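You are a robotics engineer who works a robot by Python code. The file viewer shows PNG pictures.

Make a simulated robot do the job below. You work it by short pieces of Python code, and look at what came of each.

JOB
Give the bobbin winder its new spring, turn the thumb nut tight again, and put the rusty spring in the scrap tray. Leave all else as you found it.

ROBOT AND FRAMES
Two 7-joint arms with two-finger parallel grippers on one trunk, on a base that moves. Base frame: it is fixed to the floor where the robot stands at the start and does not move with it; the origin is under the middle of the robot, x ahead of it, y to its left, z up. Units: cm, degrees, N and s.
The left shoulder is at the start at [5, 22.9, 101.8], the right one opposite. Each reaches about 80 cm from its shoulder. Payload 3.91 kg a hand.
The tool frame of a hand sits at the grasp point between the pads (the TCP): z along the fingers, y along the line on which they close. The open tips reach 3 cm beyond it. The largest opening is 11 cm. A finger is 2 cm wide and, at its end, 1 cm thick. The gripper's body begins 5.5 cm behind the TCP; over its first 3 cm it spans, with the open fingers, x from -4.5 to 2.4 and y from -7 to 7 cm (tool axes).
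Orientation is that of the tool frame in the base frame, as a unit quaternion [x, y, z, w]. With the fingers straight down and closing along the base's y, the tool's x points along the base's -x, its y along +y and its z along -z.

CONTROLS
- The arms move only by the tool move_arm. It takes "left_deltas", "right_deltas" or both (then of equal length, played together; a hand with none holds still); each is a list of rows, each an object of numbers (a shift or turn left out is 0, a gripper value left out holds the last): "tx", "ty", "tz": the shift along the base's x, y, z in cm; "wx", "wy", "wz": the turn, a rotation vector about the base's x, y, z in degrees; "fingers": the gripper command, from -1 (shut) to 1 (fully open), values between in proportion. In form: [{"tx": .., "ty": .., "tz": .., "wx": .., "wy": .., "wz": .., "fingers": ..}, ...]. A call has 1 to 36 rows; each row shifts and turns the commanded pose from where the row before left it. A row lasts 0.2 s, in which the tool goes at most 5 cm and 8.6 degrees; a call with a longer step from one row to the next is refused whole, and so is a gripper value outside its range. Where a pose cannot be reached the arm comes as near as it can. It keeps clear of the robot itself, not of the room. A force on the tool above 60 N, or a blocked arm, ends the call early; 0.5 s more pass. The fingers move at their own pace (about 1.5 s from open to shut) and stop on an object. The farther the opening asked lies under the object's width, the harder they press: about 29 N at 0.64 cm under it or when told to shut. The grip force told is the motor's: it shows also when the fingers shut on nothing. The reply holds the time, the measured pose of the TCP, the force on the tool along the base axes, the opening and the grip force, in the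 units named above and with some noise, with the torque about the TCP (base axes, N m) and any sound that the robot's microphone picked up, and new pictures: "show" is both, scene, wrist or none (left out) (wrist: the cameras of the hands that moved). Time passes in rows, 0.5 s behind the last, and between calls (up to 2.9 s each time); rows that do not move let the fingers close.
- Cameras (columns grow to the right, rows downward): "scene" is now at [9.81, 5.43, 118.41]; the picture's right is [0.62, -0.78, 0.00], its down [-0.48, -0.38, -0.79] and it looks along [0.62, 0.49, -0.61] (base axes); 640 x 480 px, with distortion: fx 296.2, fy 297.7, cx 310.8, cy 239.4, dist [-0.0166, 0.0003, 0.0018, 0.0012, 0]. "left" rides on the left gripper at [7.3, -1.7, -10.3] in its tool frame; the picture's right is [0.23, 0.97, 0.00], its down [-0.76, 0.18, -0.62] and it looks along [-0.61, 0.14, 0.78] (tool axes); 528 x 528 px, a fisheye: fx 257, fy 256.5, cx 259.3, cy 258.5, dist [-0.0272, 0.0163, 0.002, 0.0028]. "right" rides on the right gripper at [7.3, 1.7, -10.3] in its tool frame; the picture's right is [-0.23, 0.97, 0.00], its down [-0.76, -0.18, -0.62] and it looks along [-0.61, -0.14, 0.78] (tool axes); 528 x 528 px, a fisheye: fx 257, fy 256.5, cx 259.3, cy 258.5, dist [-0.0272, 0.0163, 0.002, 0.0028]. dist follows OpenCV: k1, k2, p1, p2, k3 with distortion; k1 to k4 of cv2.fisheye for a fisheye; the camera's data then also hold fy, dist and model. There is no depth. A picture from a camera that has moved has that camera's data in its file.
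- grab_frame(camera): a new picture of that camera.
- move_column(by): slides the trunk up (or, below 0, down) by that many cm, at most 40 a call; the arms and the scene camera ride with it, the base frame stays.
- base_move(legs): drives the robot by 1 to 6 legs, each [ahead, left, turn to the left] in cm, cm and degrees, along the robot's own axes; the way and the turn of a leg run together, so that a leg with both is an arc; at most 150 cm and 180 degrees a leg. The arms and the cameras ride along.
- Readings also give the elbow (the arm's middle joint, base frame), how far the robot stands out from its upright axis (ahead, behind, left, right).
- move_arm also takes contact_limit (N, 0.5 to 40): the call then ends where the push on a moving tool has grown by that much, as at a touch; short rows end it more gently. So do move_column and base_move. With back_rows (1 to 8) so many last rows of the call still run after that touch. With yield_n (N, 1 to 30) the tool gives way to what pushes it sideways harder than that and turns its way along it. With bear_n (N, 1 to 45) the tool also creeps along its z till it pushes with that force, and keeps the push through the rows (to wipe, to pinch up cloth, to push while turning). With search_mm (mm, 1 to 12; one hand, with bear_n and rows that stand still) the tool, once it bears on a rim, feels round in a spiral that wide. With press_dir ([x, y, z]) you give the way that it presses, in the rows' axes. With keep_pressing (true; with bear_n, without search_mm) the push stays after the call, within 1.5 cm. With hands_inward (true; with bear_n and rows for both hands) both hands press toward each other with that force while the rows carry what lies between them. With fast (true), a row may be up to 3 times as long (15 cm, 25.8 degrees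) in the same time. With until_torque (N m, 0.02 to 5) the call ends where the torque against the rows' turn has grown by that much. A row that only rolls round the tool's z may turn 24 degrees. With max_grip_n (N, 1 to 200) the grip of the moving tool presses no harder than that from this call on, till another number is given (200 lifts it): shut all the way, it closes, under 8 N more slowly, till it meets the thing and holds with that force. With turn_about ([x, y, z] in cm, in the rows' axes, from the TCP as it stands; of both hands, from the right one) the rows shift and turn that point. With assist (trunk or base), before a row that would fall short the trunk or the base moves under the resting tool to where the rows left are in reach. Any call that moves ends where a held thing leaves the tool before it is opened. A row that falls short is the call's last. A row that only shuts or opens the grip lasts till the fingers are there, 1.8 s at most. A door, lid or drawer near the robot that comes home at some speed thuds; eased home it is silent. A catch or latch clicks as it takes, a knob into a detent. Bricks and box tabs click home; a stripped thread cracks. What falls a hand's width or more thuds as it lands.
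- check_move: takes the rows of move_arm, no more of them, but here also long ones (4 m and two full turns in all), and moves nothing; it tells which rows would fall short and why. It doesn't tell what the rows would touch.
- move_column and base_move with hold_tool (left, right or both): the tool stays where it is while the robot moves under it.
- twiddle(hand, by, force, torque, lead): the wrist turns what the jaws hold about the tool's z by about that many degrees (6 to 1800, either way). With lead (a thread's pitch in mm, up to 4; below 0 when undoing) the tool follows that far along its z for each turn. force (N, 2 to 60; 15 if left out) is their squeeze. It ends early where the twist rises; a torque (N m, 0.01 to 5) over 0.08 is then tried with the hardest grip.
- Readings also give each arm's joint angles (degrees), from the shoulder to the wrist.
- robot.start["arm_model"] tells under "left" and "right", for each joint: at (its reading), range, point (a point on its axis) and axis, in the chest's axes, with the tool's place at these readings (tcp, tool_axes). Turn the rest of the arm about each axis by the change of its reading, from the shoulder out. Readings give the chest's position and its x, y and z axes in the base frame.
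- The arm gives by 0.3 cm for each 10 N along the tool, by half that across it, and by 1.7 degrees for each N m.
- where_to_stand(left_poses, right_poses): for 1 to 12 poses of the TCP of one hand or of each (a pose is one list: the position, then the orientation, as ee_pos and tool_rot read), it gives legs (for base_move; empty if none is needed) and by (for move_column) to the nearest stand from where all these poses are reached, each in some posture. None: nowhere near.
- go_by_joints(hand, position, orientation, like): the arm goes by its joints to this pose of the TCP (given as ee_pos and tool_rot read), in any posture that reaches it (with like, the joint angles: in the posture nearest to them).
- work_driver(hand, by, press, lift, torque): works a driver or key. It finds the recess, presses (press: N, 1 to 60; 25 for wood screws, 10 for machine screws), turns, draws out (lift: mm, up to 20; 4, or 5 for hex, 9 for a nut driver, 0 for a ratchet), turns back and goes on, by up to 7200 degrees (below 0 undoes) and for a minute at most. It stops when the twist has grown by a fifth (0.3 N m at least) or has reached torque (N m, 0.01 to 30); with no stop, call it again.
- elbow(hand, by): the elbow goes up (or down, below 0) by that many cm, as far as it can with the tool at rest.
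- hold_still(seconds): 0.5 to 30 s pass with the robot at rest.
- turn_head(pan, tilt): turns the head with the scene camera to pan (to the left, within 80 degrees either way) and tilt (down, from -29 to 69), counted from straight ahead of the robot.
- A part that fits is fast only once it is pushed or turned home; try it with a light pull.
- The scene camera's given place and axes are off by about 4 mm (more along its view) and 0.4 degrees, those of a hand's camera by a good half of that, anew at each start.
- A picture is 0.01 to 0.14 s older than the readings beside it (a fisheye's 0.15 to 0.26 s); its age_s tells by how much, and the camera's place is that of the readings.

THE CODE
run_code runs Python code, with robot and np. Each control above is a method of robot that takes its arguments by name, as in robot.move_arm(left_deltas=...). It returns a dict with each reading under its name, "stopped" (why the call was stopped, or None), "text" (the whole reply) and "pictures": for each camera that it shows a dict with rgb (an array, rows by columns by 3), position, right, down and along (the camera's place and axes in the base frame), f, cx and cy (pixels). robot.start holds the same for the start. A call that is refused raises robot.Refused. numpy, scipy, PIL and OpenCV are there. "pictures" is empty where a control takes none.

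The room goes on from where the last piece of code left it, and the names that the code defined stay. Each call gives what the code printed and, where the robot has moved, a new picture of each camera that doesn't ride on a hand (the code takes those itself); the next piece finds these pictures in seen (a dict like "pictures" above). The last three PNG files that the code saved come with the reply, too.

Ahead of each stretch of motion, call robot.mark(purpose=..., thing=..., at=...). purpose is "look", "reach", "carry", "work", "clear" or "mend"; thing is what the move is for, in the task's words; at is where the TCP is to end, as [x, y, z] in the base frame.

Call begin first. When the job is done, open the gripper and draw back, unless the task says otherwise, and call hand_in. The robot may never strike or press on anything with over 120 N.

Request:
begin()

```text
The code runs in /workdir/runs/start0.
t: 0.0
left_ee_pos: [33.61, 41.6, 108.28]
left_tool_rot: [-0.002, 1.0, 0.0, 0.0]
left_contact_force: [0.2, -0.1, 0.7]
left_torque: [0.0, 0.0, 0.0]
left_gripper_width: 10.99
left_finger_force: 0.0
left_joint angles: [3.3, 120.9, 20.0, 99.1, 125.5, -105.0, 18.8]
left_elbow: [5.95, 49.01, 118.72]
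right_ee_pos: [41.6, 2.5, 98.91]
right_tool_rot: [0.001, 1.0, 0.0, 0.0]
right_contact_force: [0.2, 0.7, 0.5]
right_torque: [0.0, -0.02, 0.03]
right_gripper_width: 11.02
right_finger_force: 0.0
right_joint angles: [97.4, 6.7, -69.1, 85.9, -83.7, 112.1, -98.2]
right_elbow: [35.85, -24.71, 106.4]
trunk travel left (down, up): [-23.8, 26.5]
robot x, y, heading: [0.3, -0.06, -0.0]
stands out: [46.1, 29.5, 56.1, 31.0]
chest position: [-0.1, 0.03, 101.77]
chest axes: [[1.0, 0.0, 0.0], [0.0, 1.0, 0.0], [0.0, 0.0, 1.0]]
head pan, tilt: [38.3, 37.5]
at 0 s; pictures: scene
```

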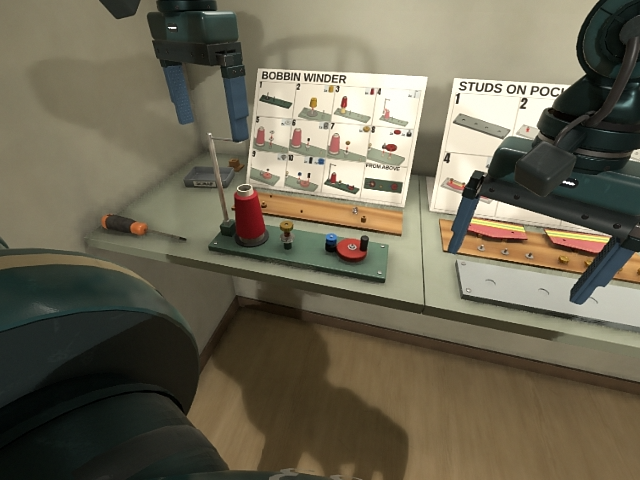

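```python
from PIL import Image
import cv2
print(robot.start.keys())
print(robot.start["arm_model"])
def save(p,name,scale=1,crop=None):
    im=Image.fromarray(np.array(p['rgb'],dtype=np.uint8))
    if crop: im=im.crop(crop)
    if scale!=1: im=im.resize((int(im.width*scale),int(im.height*scale)),Image.LANCZOS)
    im.save(name)
s0=robot.grab_frame(camera='scene')['pictures']['scene']
l0=robot.grab_frame(camera='left')['pictures']['left']
r0=robot.grab_frame(camera='right')['pictures']['right']
print({k:v for k,v in s0.items() if k!='rgb'})
print({k:v for k,v in l0.items() if k!='rgb'})
save(s0,'s.png',4,(170,50,450,300))
save(l0,'l.png',2)
save(r0,'r.png',2)
```

```text
dict_keys(['stopped', 'text', 't', 'left_ee_pos', 'left_tool_rot', 'left_contact_force', 'left_torque', 'left_gripper_width', 'left_finger_force', 'left_joint angles', 'left_elbow', 'right_ee_pos', 'right_tool_rot', 'right_contact_force', 'right_torque', 'right_gripper_width', 'right_finger_force', 'right_joint angles', 'right_elbow', 'trunk travel left (down, up)', 'robot x, y, heading', 'stands out', 'chest position', 'chest axes', 'head pan, tilt', 'pictures', 'arm_model'])
{'left': {'at': [3.25, 120.89, 19.96, 99.15, 125.52, -105.04, 18.78], 'range': [[-66.0, 170.0], [-23.0, 147.0], [-147.0, 147.0], [2.0, 144.0], [-164.0, 164.0], [-115.0, 115.0], [-172.0, 172.0]], 'point': [[5.0, 16.46, 0.0], [5.0, 22.9, 0.0], [4.73, 30.88, 4.77], [5.94, 49.15, 16.58], [14.96, 47.82, 20.2], [33.62, 41.51, 25.5], [33.62, 41.51, 20.0]], 'axis': [[0.0, -1.0, 0.0], [0.9984, 0.0, 0.0568], [0.0291, -0.8582, -0.5125], [0.3866, 0.4825, -0.786], [-0.9147, 0.3094, -0.2599], [-0.3204, -0.9473, 0.0], [-0.0005, 0.0001, 1.0]], 'slides': [False, False, False, False, False, False, False], 'tcp': [33.63, 41.51, 6.5], 'tool_axes': [[-1.0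, -0.0016, -0.0005], [-0.0016, 1.0, -0.0001], [0.0005, -0.0001, -1.0]]}, 'right': {'at': [97.39, 6.68, -69.11, 85.91, -83.73, 112.08, -98.19], 'range': [[-66.0, 170.0], [-23.0, 147.0], [-147.0, 147.0], [2.0, 144.0], [-164.0, 164.0], [-115.0, 115.0], [-172.0, 172.0]], 'point': [[5.0, -16.46, 0.0], [5.0, -22.9, 0.0], [14.16, -23.98, 1.19], [35.66, -24.65, 4.7], [38.88, -16.21, 8.51], [41.57, 2.5, 16.18], [41.57, 2.5, 10.68]], 'axis': [[0.0, -1.0, 0.0], [0.1287, 0.0, -0.9917], [0.9849, -0.1163, 0.1278], [-0.1614, -0.3542, 0.9211], [0.132, 0.9172, 0.3758], [-0.9898, 0.1425, 0.0], [0.0, 0.0, -1.0]], 'slides': [False, False, False, False, False, False, False], 'tcp': [41.57, 2.5, -2.82], 'tool_axes': [[-1.0, 0.0, 0.0], [0.0, 1.0, 0.0], [0.0, 0.0, -1.0]]}}
{'position': array([  9.81,   5.43, 118.41]), 'right': array([ 0.6202, -0.7845,  0.    ]), 'down': array([-0.4771, -0.3772, -0.7938]), 'along': array([ 0.6227,  0.4923, -0.6082]), 'f': 296.2, 'cx': 310.8, 'cy': 239.4, 'fy': 297.7, 'dist': array([-0.0166,  0.0003,  0.0018,  0.0012,  0.    ]), 'model': 'radial', 'age_s': 0.05}
{'position': array([ 26.43,  39.68, 118.54]), 'right': array([-2.293e-01,  9.734e-01, -1.000e-04]), 'down': array([0.7608, 0.1792, 0.6237]), 'along': array([ 0.6071,  0.1429, -0.7816]), 'f': 257.0, 'cx': 259.3, 'cy': 258.5, 'fy': 256.5, 'dist': array([-0.0272,  0.0163,  0.002 ,  0.0028]), 'model': 'fisheye', 'age_s': 0.234}
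at 0 s; pictures: s.png, l.png, r.png
```

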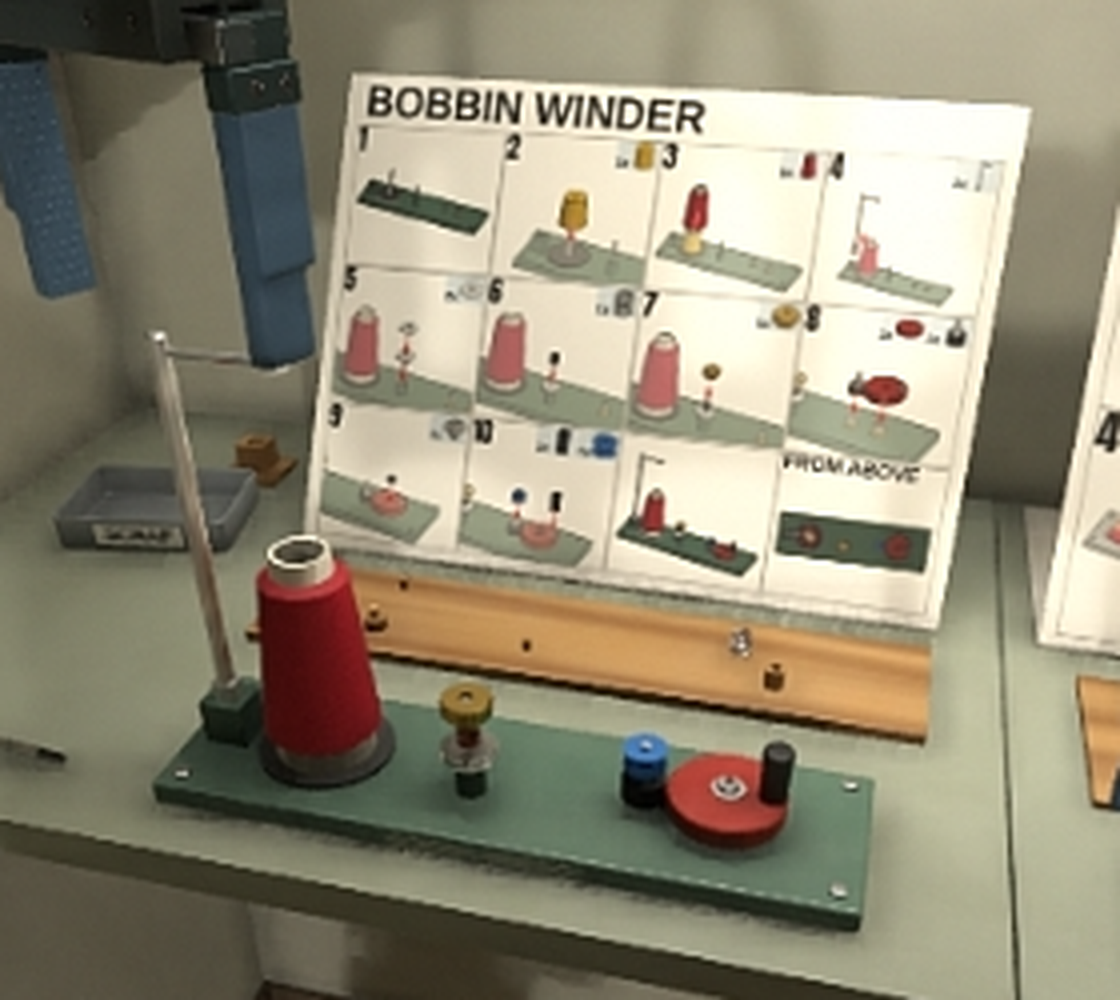

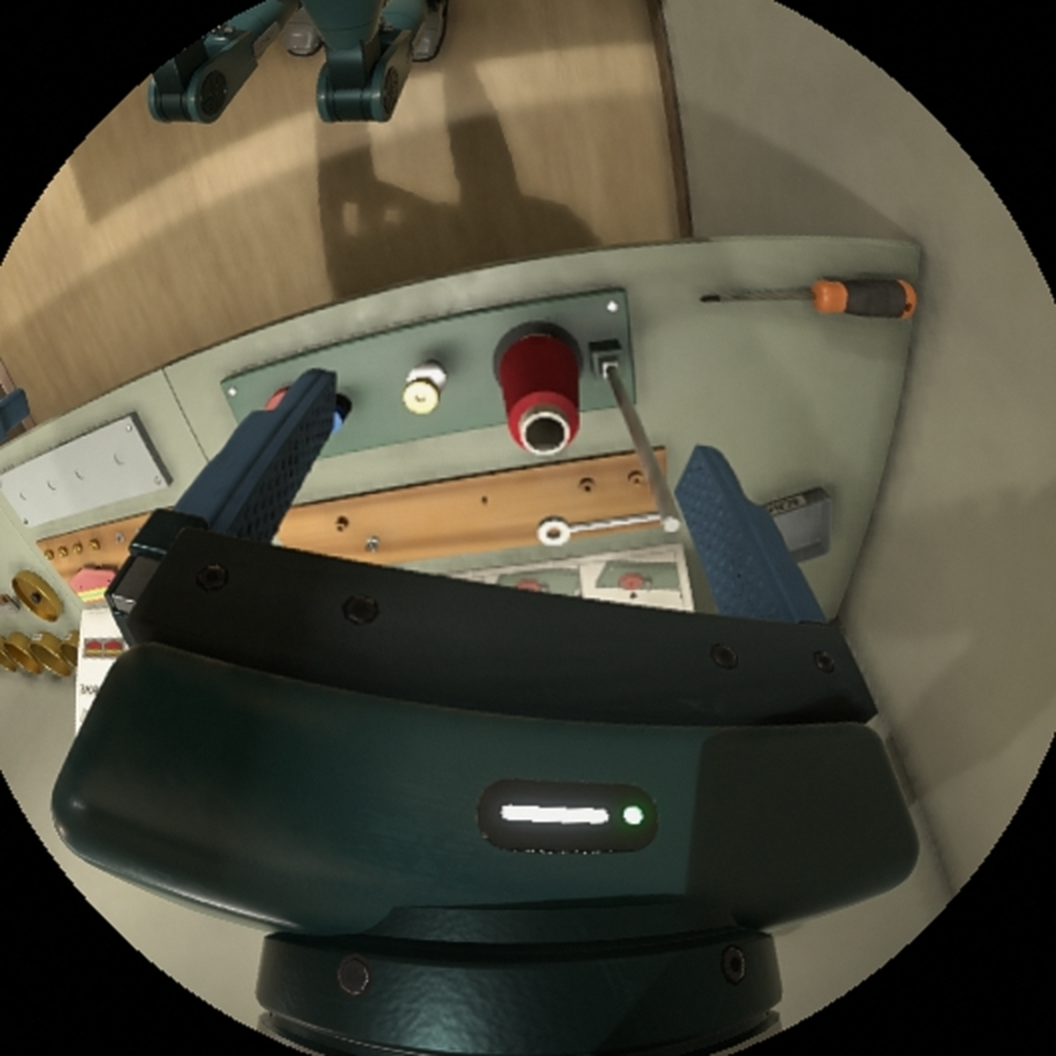

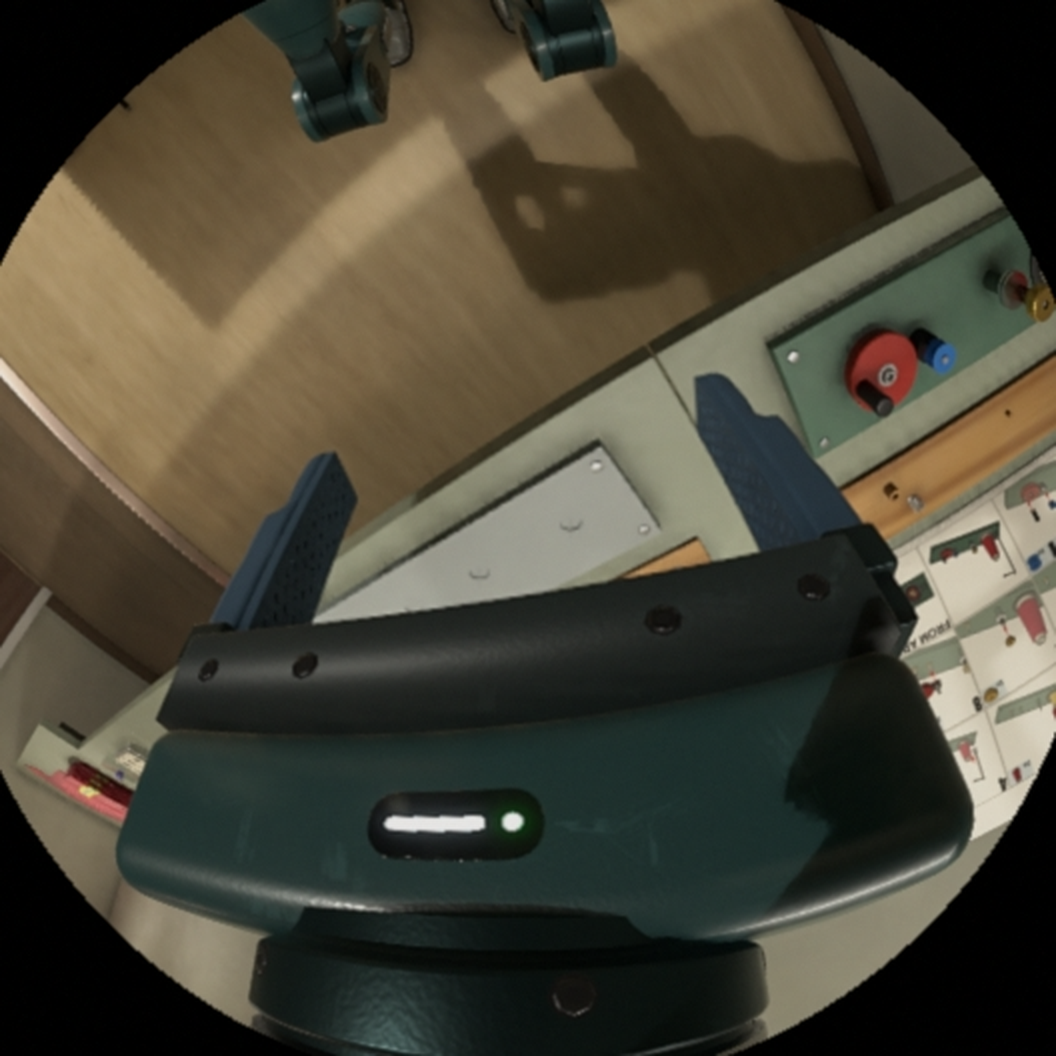

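```python
from scipy.spatial.transform import Rotation as Rot
def grab(cam,n=1):
    ps=[robot.grab_frame(camera=cam)['pictures'][cam] for _ in range(n)]
    p=dict(ps[-1]); p['rgb']=np.clip(np.mean([np.array(q['rgb'],float) for q in ps],0)+.5,0,255).astype(np.uint8)
    for k in ('position','right','down','along'):
        p[k]=np.mean([q[k] for q in ps],0)
    return p
def KM(p): return np.array([[p['f'],0,p['cx']],[0,p['fy'],p['cy']],[0,0,1.]])
def ray(p,u,v):
    pt=np.array([[[u,v]]],float)
    if p['model']=='fisheye':
        x=(u-p['cx'])/p['f']; y=(v-p['cy'])/p['fy']; rd=np.hypot(x,y); th=rd; k=p['dist']
        for _ in range(30):
            th=rd/(1+k[0]*th**2+k[1]*th**4+k[2]*th**6+k[3]*th**8)
        d=np.array([x/rd*np.sin(th),y/rd*np.sin(th),np.cos(th)])
    else:
        x,y=cv2.undistortPoints(pt,KM(p),np.array(p['dist']))[0,0]; d=np.array([x,y,1.]); d/=np.linalg.norm(d)
    return np.array(p['position']), d[0]*p['right']+d[1]*p['down']+d[2]*p['along']
def proj(p,X):
    X=np.atleast_2d(np.array(X,float))-p['position']
    c=np.stack([X@p['right'],X@p['down'],X@p['along']],1)
    if p['model']=='fisheye':
        r=np.hypot(c[:,0],c[:,1]); th=np.arctan2(r,c[:,2]); k=p['dist']
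        td=th*(1+k[0]*th**2+k[1]*th**4+k[2]*th**6+k[3]*th**8)
        return np.stack([p['cx']+p['f']*td*c[:,0]/r,p['cy']+p['fy']*td*c[:,1]/r],1)
    return cv2.projectPoints(c,np.zeros(3),np.zeros(3),KM(p),np.array(p['dist']))[0][:,0]
def tri(obs):
    A=np.zeros((3,3));b=np.zeros(3)
    rs=[ray(*o) for o in obs]
    for o,d in rs:
        d=d/np.linalg.norm(d);M=np.eye(3)-np.outer(d,d);A+=M;b+=M@o
    X=np.linalg.solve(A,b)
    return X,[round(float(np.linalg.norm(np.cross(X-o,d))),2) for o,d in rs]
def onz(p,u,v,z):
    o,d=ray(p,u,v); return o+d*(z-o[2])/d[2]
def zoom(p,name,c,half,scale,marks=None,grid=10):
    # crop about c; tick labels in original pixel coordinates
    from PIL import ImageDraw
    hx,hy=(half,half) if np.isscalar(half) else half
    x0,y0=int(c[0]-hx),int(c[1]-hy)
    im=Image.fromarray(p['rgb']).crop((x0,y0,x0+2*hx,y0+2*hy)).resize((2*hx*scale,2*hy*scale),Image.BICUBIC)
    d=ImageDraw.Draw(im)
    for x in range((x0//grid+1)*grid,x0+2*hx,grid):
        X=(x-x0+.5)*scale; d.line([X,0,X,8],fill=(0,255,255)); d.text((X+2,8),str(x),fill=(0,255,255))
    for y in range((y0//grid+1)*grid,y0+2*hy,grid):
        Y=(y-y0+.5)*scale; d.line([0,Y,8,Y],fill=(0,255,255)); d.text((10,Y-5),str(y),fill=(0,255,255))
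    if marks is not None:
        for u,v in marks:
            X=(u-x0+.5)*scale;Y=(v-y0+.5)*scale; d.ellipse([X-1.5,Y-1.5,X+1.5,Y+1.5],fill=(255,0,255))
    im.save(name); print(name,'origin',x0,y0,'scale',scale)
s0=grab('scene',8); l0=grab('left',8); r0=grab('right',8)
zoom(s0,'s.png',(320,225),(60,40),9)
zoom(l0,'l.png',(210,230),(60,60),9)
zoom(r0,'r.png',(468,200),(60,70),8)
```

```text
s.png origin 260 185 scale 9
l.png origin 150 170 scale 9
r.png origin 408 130 scale 8
at 0 s; pictures: s.png, l.png, r.png
```

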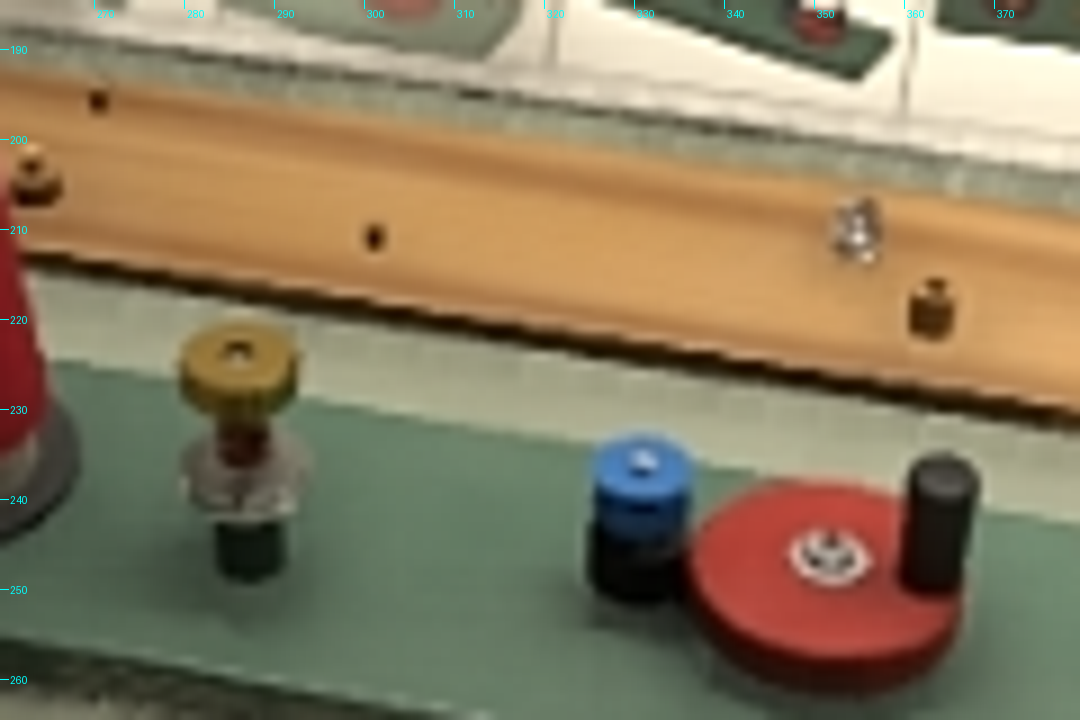

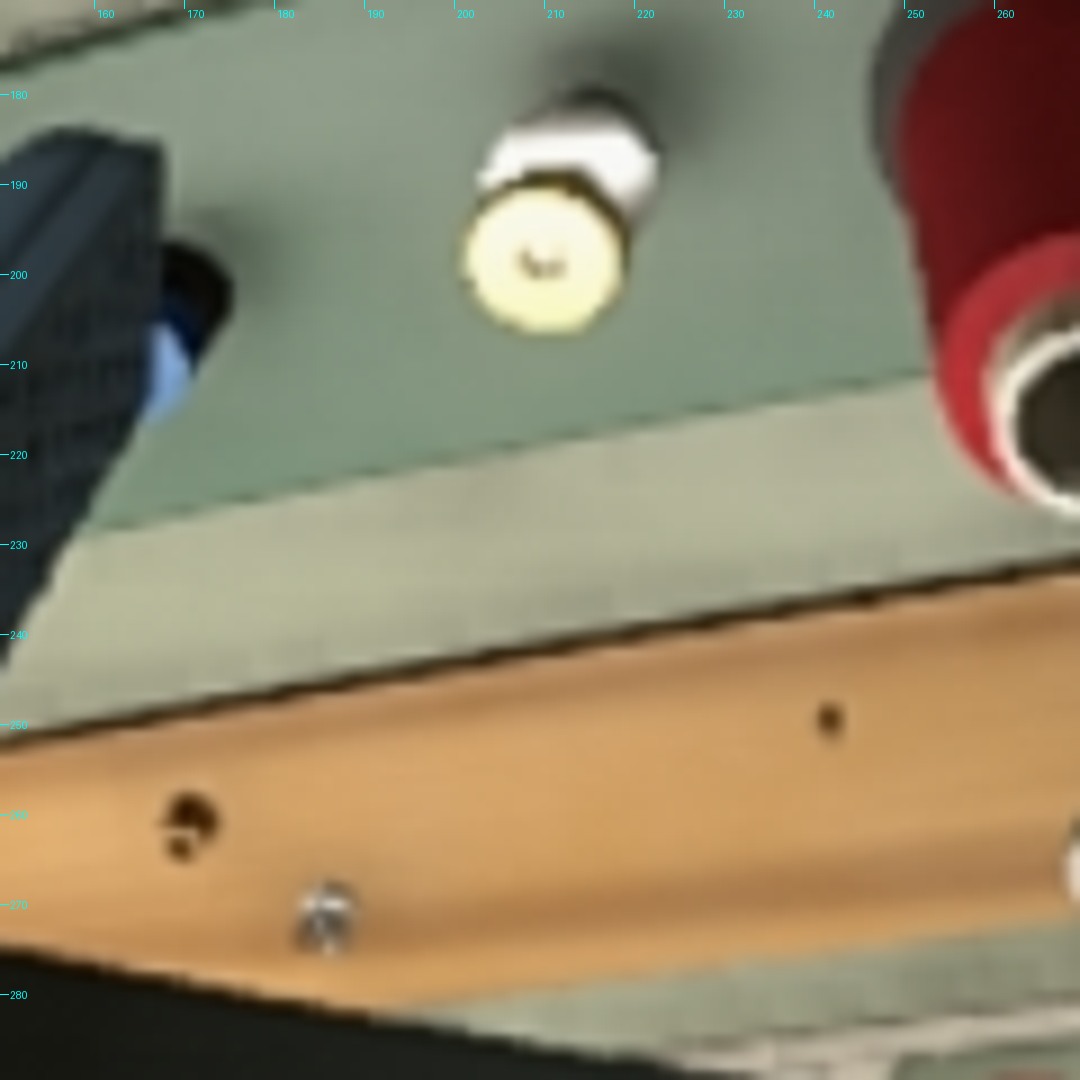

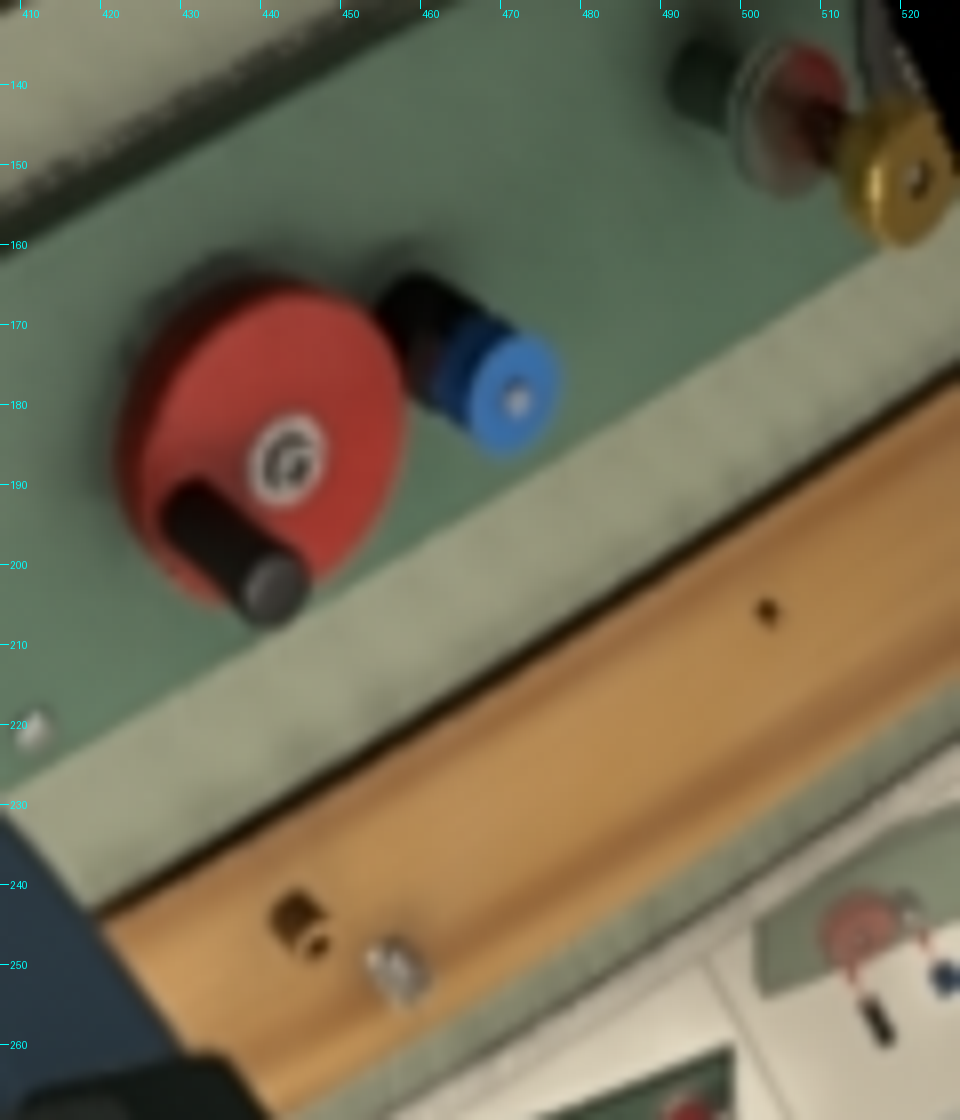

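```python
S=lambda x,y:(s0,260+x/9-.5,185+y/9-.5)
L=lambda x,y:(l0,150+x/9-.5,170+y/9-.5)
R=lambda x,y:(r0,408+x/8-.5,130+y/8-.5)
np.set_printoptions(precision=2,suppress=True)
print('nut top',tri([S(239,353),L(543,261),R(918,180)]))
print('new spring mid',tri([S(856,230),L(326,918),R(396,970)]))
print('peg A top',tri([S(935,287),L(180,850),R(316,947)]))
print('pin B',tri([S(375,237),L(829,720),R(766,612)]))
print('blue top',tri([S(644,460),R(518,400)]))
print('red centre',tri([S(830,556),R(288,460)]))
zoom(s0,'s.png',(235,200),(70,70),8)
zoom(l0,'l.png',(345,215),(90,90),6)
zoom(s0,'s2.png',(335,135),(100,75),6)
```

```text
nut top (array([42.3 , 36.6 , 87.16]), [0.5, 0.13, 0.42])
new spring mid (array([61.71, 33.11, 81.82]), [0.69, 0.19, 0.56])
peg A top (array([59.99, 29.88, 82.35]), [0.62, 0.16, 0.52])
pin B (array([54.22, 42.99, 81.43]), [0.66, 0.23, 0.52])
blue top (array([47.15, 29.91, 84.67]), [0.46, 0.46])
red centre (array([48.63, 26.06, 83.11]), [0.47, 0.47])
s.png origin 165 130 scale 8
l.png origin 255 125 scale 6
s2.png origin 235 60 scale 6
at 0 s; pictures: s.png, l.png, s2.png
```

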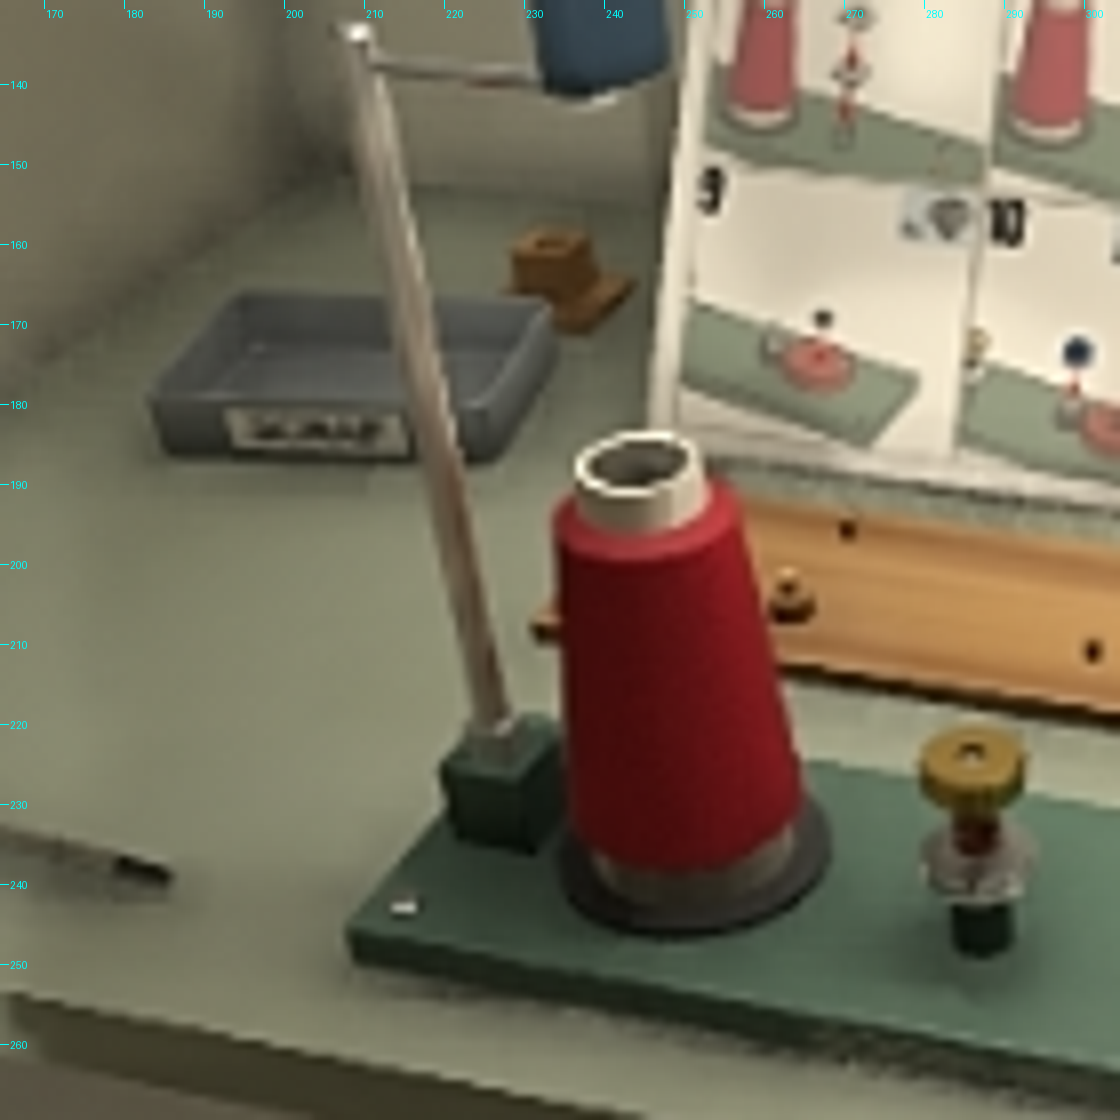

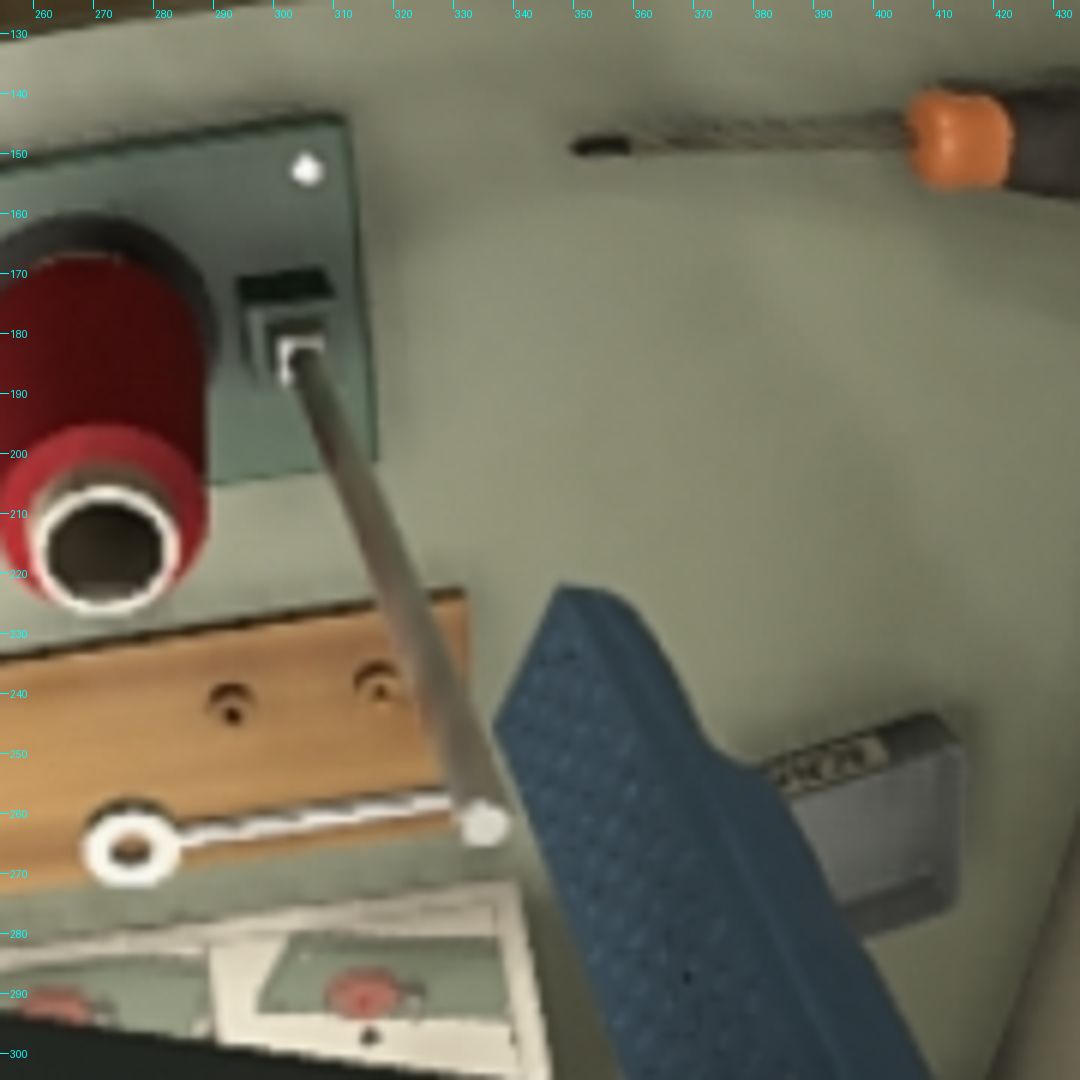

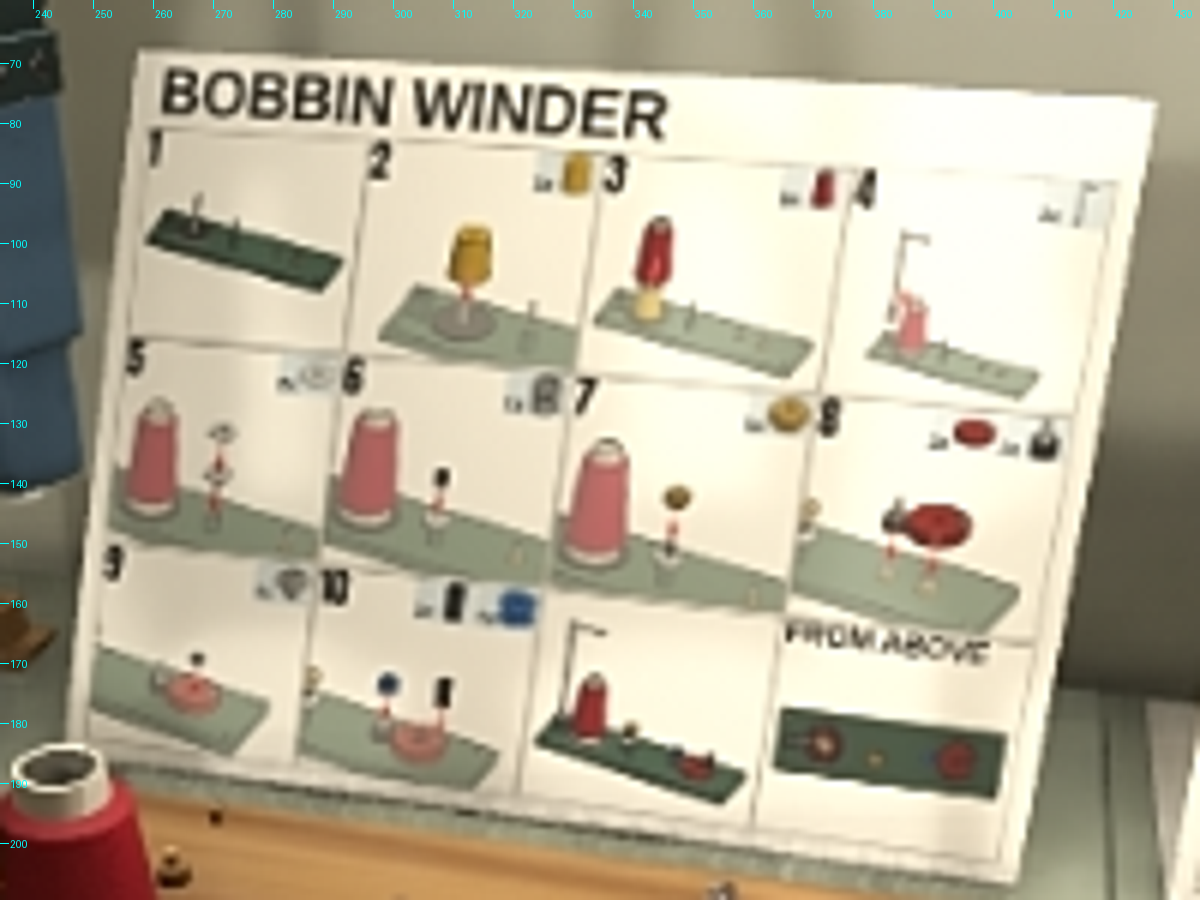

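```python
S2=lambda x,y:(s0,165+x/8-.5,130+y/8-.5)
L2=lambda x,y:(l0,255+x/6-.5,125+y/6-.5)
S3=lambda x,y:(s0,235+x/6-.5,60+y/6-.5)
print('cone top',tri([S2(637,464),L2(105,550)]))
print('mast top',tri([S2(357,33),L2(484,823)]))
print('plate screw',tri([S2(403,907),L2(306,170)]))
print('plate corner',tri([S2(348,930),L2(347,124)]))
print('driver tip',tri([S2(172,878),L2(572,147)]))
print('peg C',tri([S2(788,582),L2(233,714)]))
print('tray front left top',tri([S2(150,402),L2(962,745)]))
print('tray front left bottom',tri([S2(165,458),L2(930,714)]))
print('tray back left top',tri([S2(243,291),L2(958,906)]))
print('card bottom left',tri([S3(70,752),L2(517,884)]))
for z in (79.5,80,80.5):
    print(z,[onz(*S2(*c),z+2.3) for c in [(150,402),(243,291),(553,300),(490,405)]])
print('ring',onz(*L2(130,848),100.5),onz(*L2(130,848),101.5))
print(robot.start['text'])
```

```text
cone top (array([39.63, 44.21, 93.66]), [0.03, 0.03])
mast top (array([ 37.61,  48.65, 102.81]), [0.05, 0.05])
plate screw (array([33.9 , 48.23, 82.8 ]), [0.11, 0.11])
plate corner (array([32.61, 48.87, 82.55]), [0.05, 0.05])
driver tip (array([31.42, 54.63, 82.13]), [0.09, 0.09])
peg C (array([49.22, 50.78, 83.76]), [0.18, 0.18])
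tray front left top (array([43.7 , 73.78, 84.71]), [0.0, 0.0])
tray front left bottom (array([43.82, 73.75, 82.73]), [0.15, 0.15])
tray back left top (array([49.4 , 77.15, 85.52]), [0.22, 0.22])
card bottom left (array([54.28, 62.46, 82.45]), [0.19, 0.19])
79.5 [array([46.61, 79.67, 81.8 ]), array([54.12, 85.2 , 81.8 ]), array([60.8 , 75.22, 81.8 ]), array([53.74, 70.1 , 81.8 ])]
80 [array([46.11, 78.66, 82.3 ]), array([53.51, 84.11, 82.3 ]), array([60.1 , 74.27, 82.3 ]), array([53.14, 69.22, 82.3 ])]
80.5 [array([45.61, 77.64, 82.8 ]), array([52.91, 83.02, 82.8 ]), array([59.41, 73.31, 82.8 ]), array([52.54, 68.33, 82.8 ])]
ring [ 40.93  44.69 100.5 ] [ 40.12  44.41 101.5 ]
t: 0.0
left_ee_pos: [33.61, 41.6, 108.28]
left_tool_rot: [-0.002, 1.0, 0.0, 0.0]
left_contact_force: [0.2, -0.1, 0.7]
left_torque: [0.0, 0.0, 0.0]
left_gripper_width: 10.99
left_finger_force: 0.0
left_joint angles: [3.3, 120.9, 20.0, 99.1, 125.5, -105.0, 18.8]
left_elbow: [5.95, 49.01, 118.72]
right_ee_pos: [41.6, 2.5, 98.91]
right_tool_rot: [0.001, 1.0, 0.0, 0.0]
right_contact_force: [0.2, 0.7, 0.5]
right_torque: [0.0, -0.02, 0.03]
right_gripper_width: 11.02
right_finger_force: 0.0
right_joint angles: [97.4, 6.7, -69.1, 85.9, -83.7, 112.1, -98.2]
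right_elbow: [35.85, -24.71, 106.4]
trunk travel left (down, up): [-23.8, 26.5]
robot x, y, heading: [0.3, -0.06, -0.0]
stands out: [46.1, 29.5, 56.1, 31.0]
chest position: [-0.1, 0.03, 101.77]
chest axes: [[1.0, 0.0, 0.0], [0.0, 1.0, 0.0], [0.0, 0.0, 1.0]]
head pan, tilt: [38.3, 37.5]
at 0 s; pictures: none, as the robot has not moved
```

```python
st=robot.start
def T(r,h='left'):
    return np.array(r[h+'_ee_pos']),Rot.from_quat(r[h+'_tool_rot']).as_matrix()
pL,RL=T(st); pR,RR=T(st,'right')
tips=np.array([[x,y,3] for x in(-1,1) for y in(-6.5,-5.5,5.5,6.5)])
zoom(l0,'l.png',(255,240),(140,80),4,marks=proj(l0,pL+tips@RL.T),grid=20)
body=np.array([[x,y,z] for x in(-4.5,2.4) for y in(-7,7) for z in (-5.5,-8.5)]+[[7.3,-1.7,-10.3]])
zoom(s0,'s.png',(190,80),(90,80),6,marks=proj(s0,pL+np.vstack([tips,body])@RL.T))
body[-1,1]=1.7
zoom(s0,'s2.png',(535,160),(105,160),4,marks=proj(s0,pR+np.vstack([tips,body])@RR.T),grid=20)
print(robot.grab_frame(camera='left').keys())
print([robot.grab_frame(camera='left')['pictures']['left']['position'] for _ in range(4)])
```

```text
l.png origin 115 160 scale 4
s.png origin 100 0 scale 6
s2.png origin 430 0 scale 4
dict_keys(['stopped', 'text', 'taken', 'pictures'])
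[array([ 26.43,  39.68, 118.54]), array([ 26.43,  39.68, 118.54]), array([ 26.43,  39.68, 118.54]), array([ 26.43,  39.68, 118.54])]
at 0 s; pictures: l.png, s.png, s2.png
```

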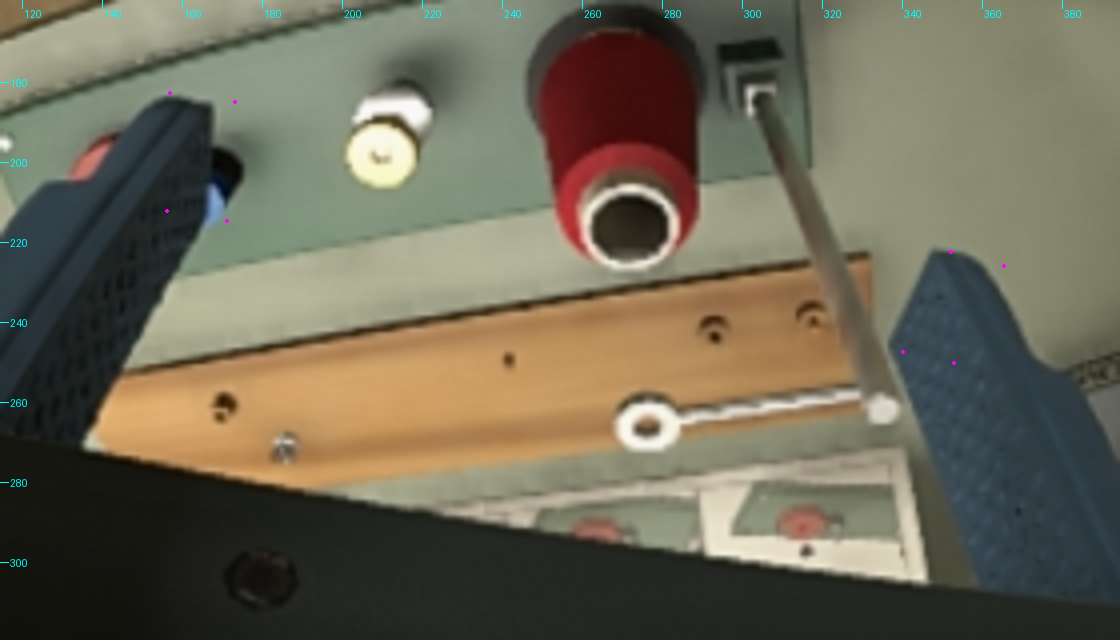

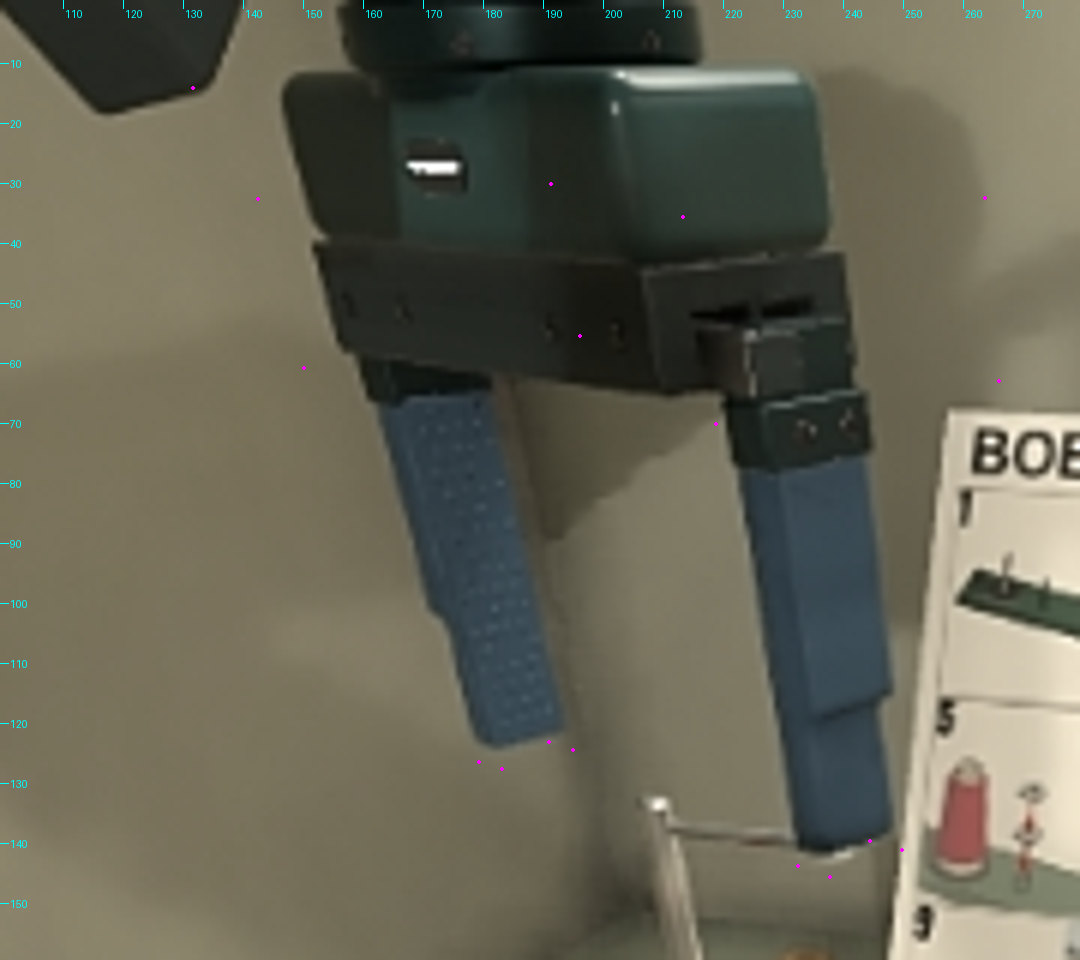

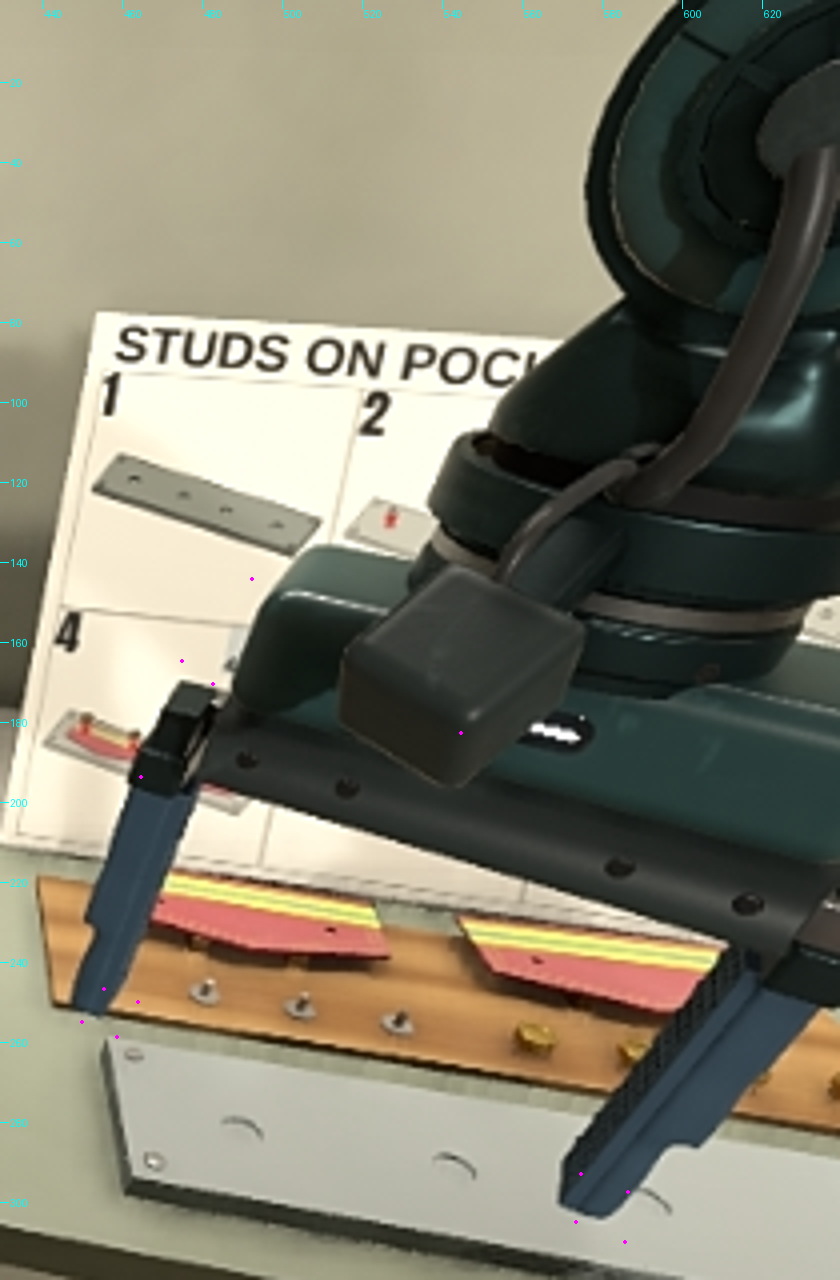

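```python
R0=np.diag([-1.,1,-1])
def Ry(yaw,tilt=0,az=0):
    # fingers down, yawed; then tips leaned outward toward azimuth az by tilt
    a=np.radians(az); ax=np.array([np.sin(a),-np.cos(a),0])
    return Rot.from_rotvec(ax*np.radians(tilt)).as_matrix()@Rot.from_euler('z',yaw,degrees=True).as_matrix()@R0
def row(dp,dw=(0,0,0),f=None):
    r=dict(tx=float(dp[0]),ty=float(dp[1]),tz=float(dp[2]),wx=float(dw[0]),wy=float(dw[1]),wz=float(dw[2]))
    if f is not None: r['fingers']=float(f)
    return r
def chk(poses,p=None,Rm=None):
    rows=[]
    for q,Q in poses:
        rows.append(row(np.array(q)-p,Rot.from_matrix(Q@Rm.T).as_rotvec(degrees=True)));p,Rm=np.array(q),Q
    r=robot.check_move(left_deltas=rows); print(r['text']); return r
r=chk([([42,36.7,95],Ry(80)),([42,36.7,89],Ry(80)),([42,36.7,89],Ry(140)),([42,36.7,89],Ry(170))],pL,RL); print(r.keys())
r=chk([([42,36.7,95],Ry(80)),([42,36.7,110],Ry(80)),([46,66,108],Ry(50,25,48)),([48,71,88],Ry(48,25,48))],pL,RL)
r=chk([([42,36.7,95],Ry(80)),([61,33,92],Ry(28)),([61,33,85],Ry(28))],pL,RL)
q=lambda M:list(Rot.from_matrix(M).as_quat())
print(robot.where_to_stand(left_poses=[[42,36.7,89]+q(Ry(80)),[61,33,85]+q(Ry(28)),[49,72,87]+q(Ry(40))])['text'])
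```

```text
left hand would fall short: row 4 (row 4: joint 2, 7 at its end (1 is at the shoulder); short by 0.1 cm and 7.0 degrees; another posture of the arm reaches the last pose; with assist the robot looks for a place from which the rows are in reach)
dict_keys(['stopped', 'text', 'left hand would fall short', 'pictures'])
every row is in reach
left hand would fall short: row 2, 3 (row 2: joint 1, 2 at its end (1 is at the shoulder); short by 1.3 cm and 3.0 degrees; another posture of the arm reaches the last pose; with assist the robot looks for a place from which the rows are in reach)
legs: [[15.0, 15.0, 0.0]]
by: 0.0
at 0 s; pictures: scene
```

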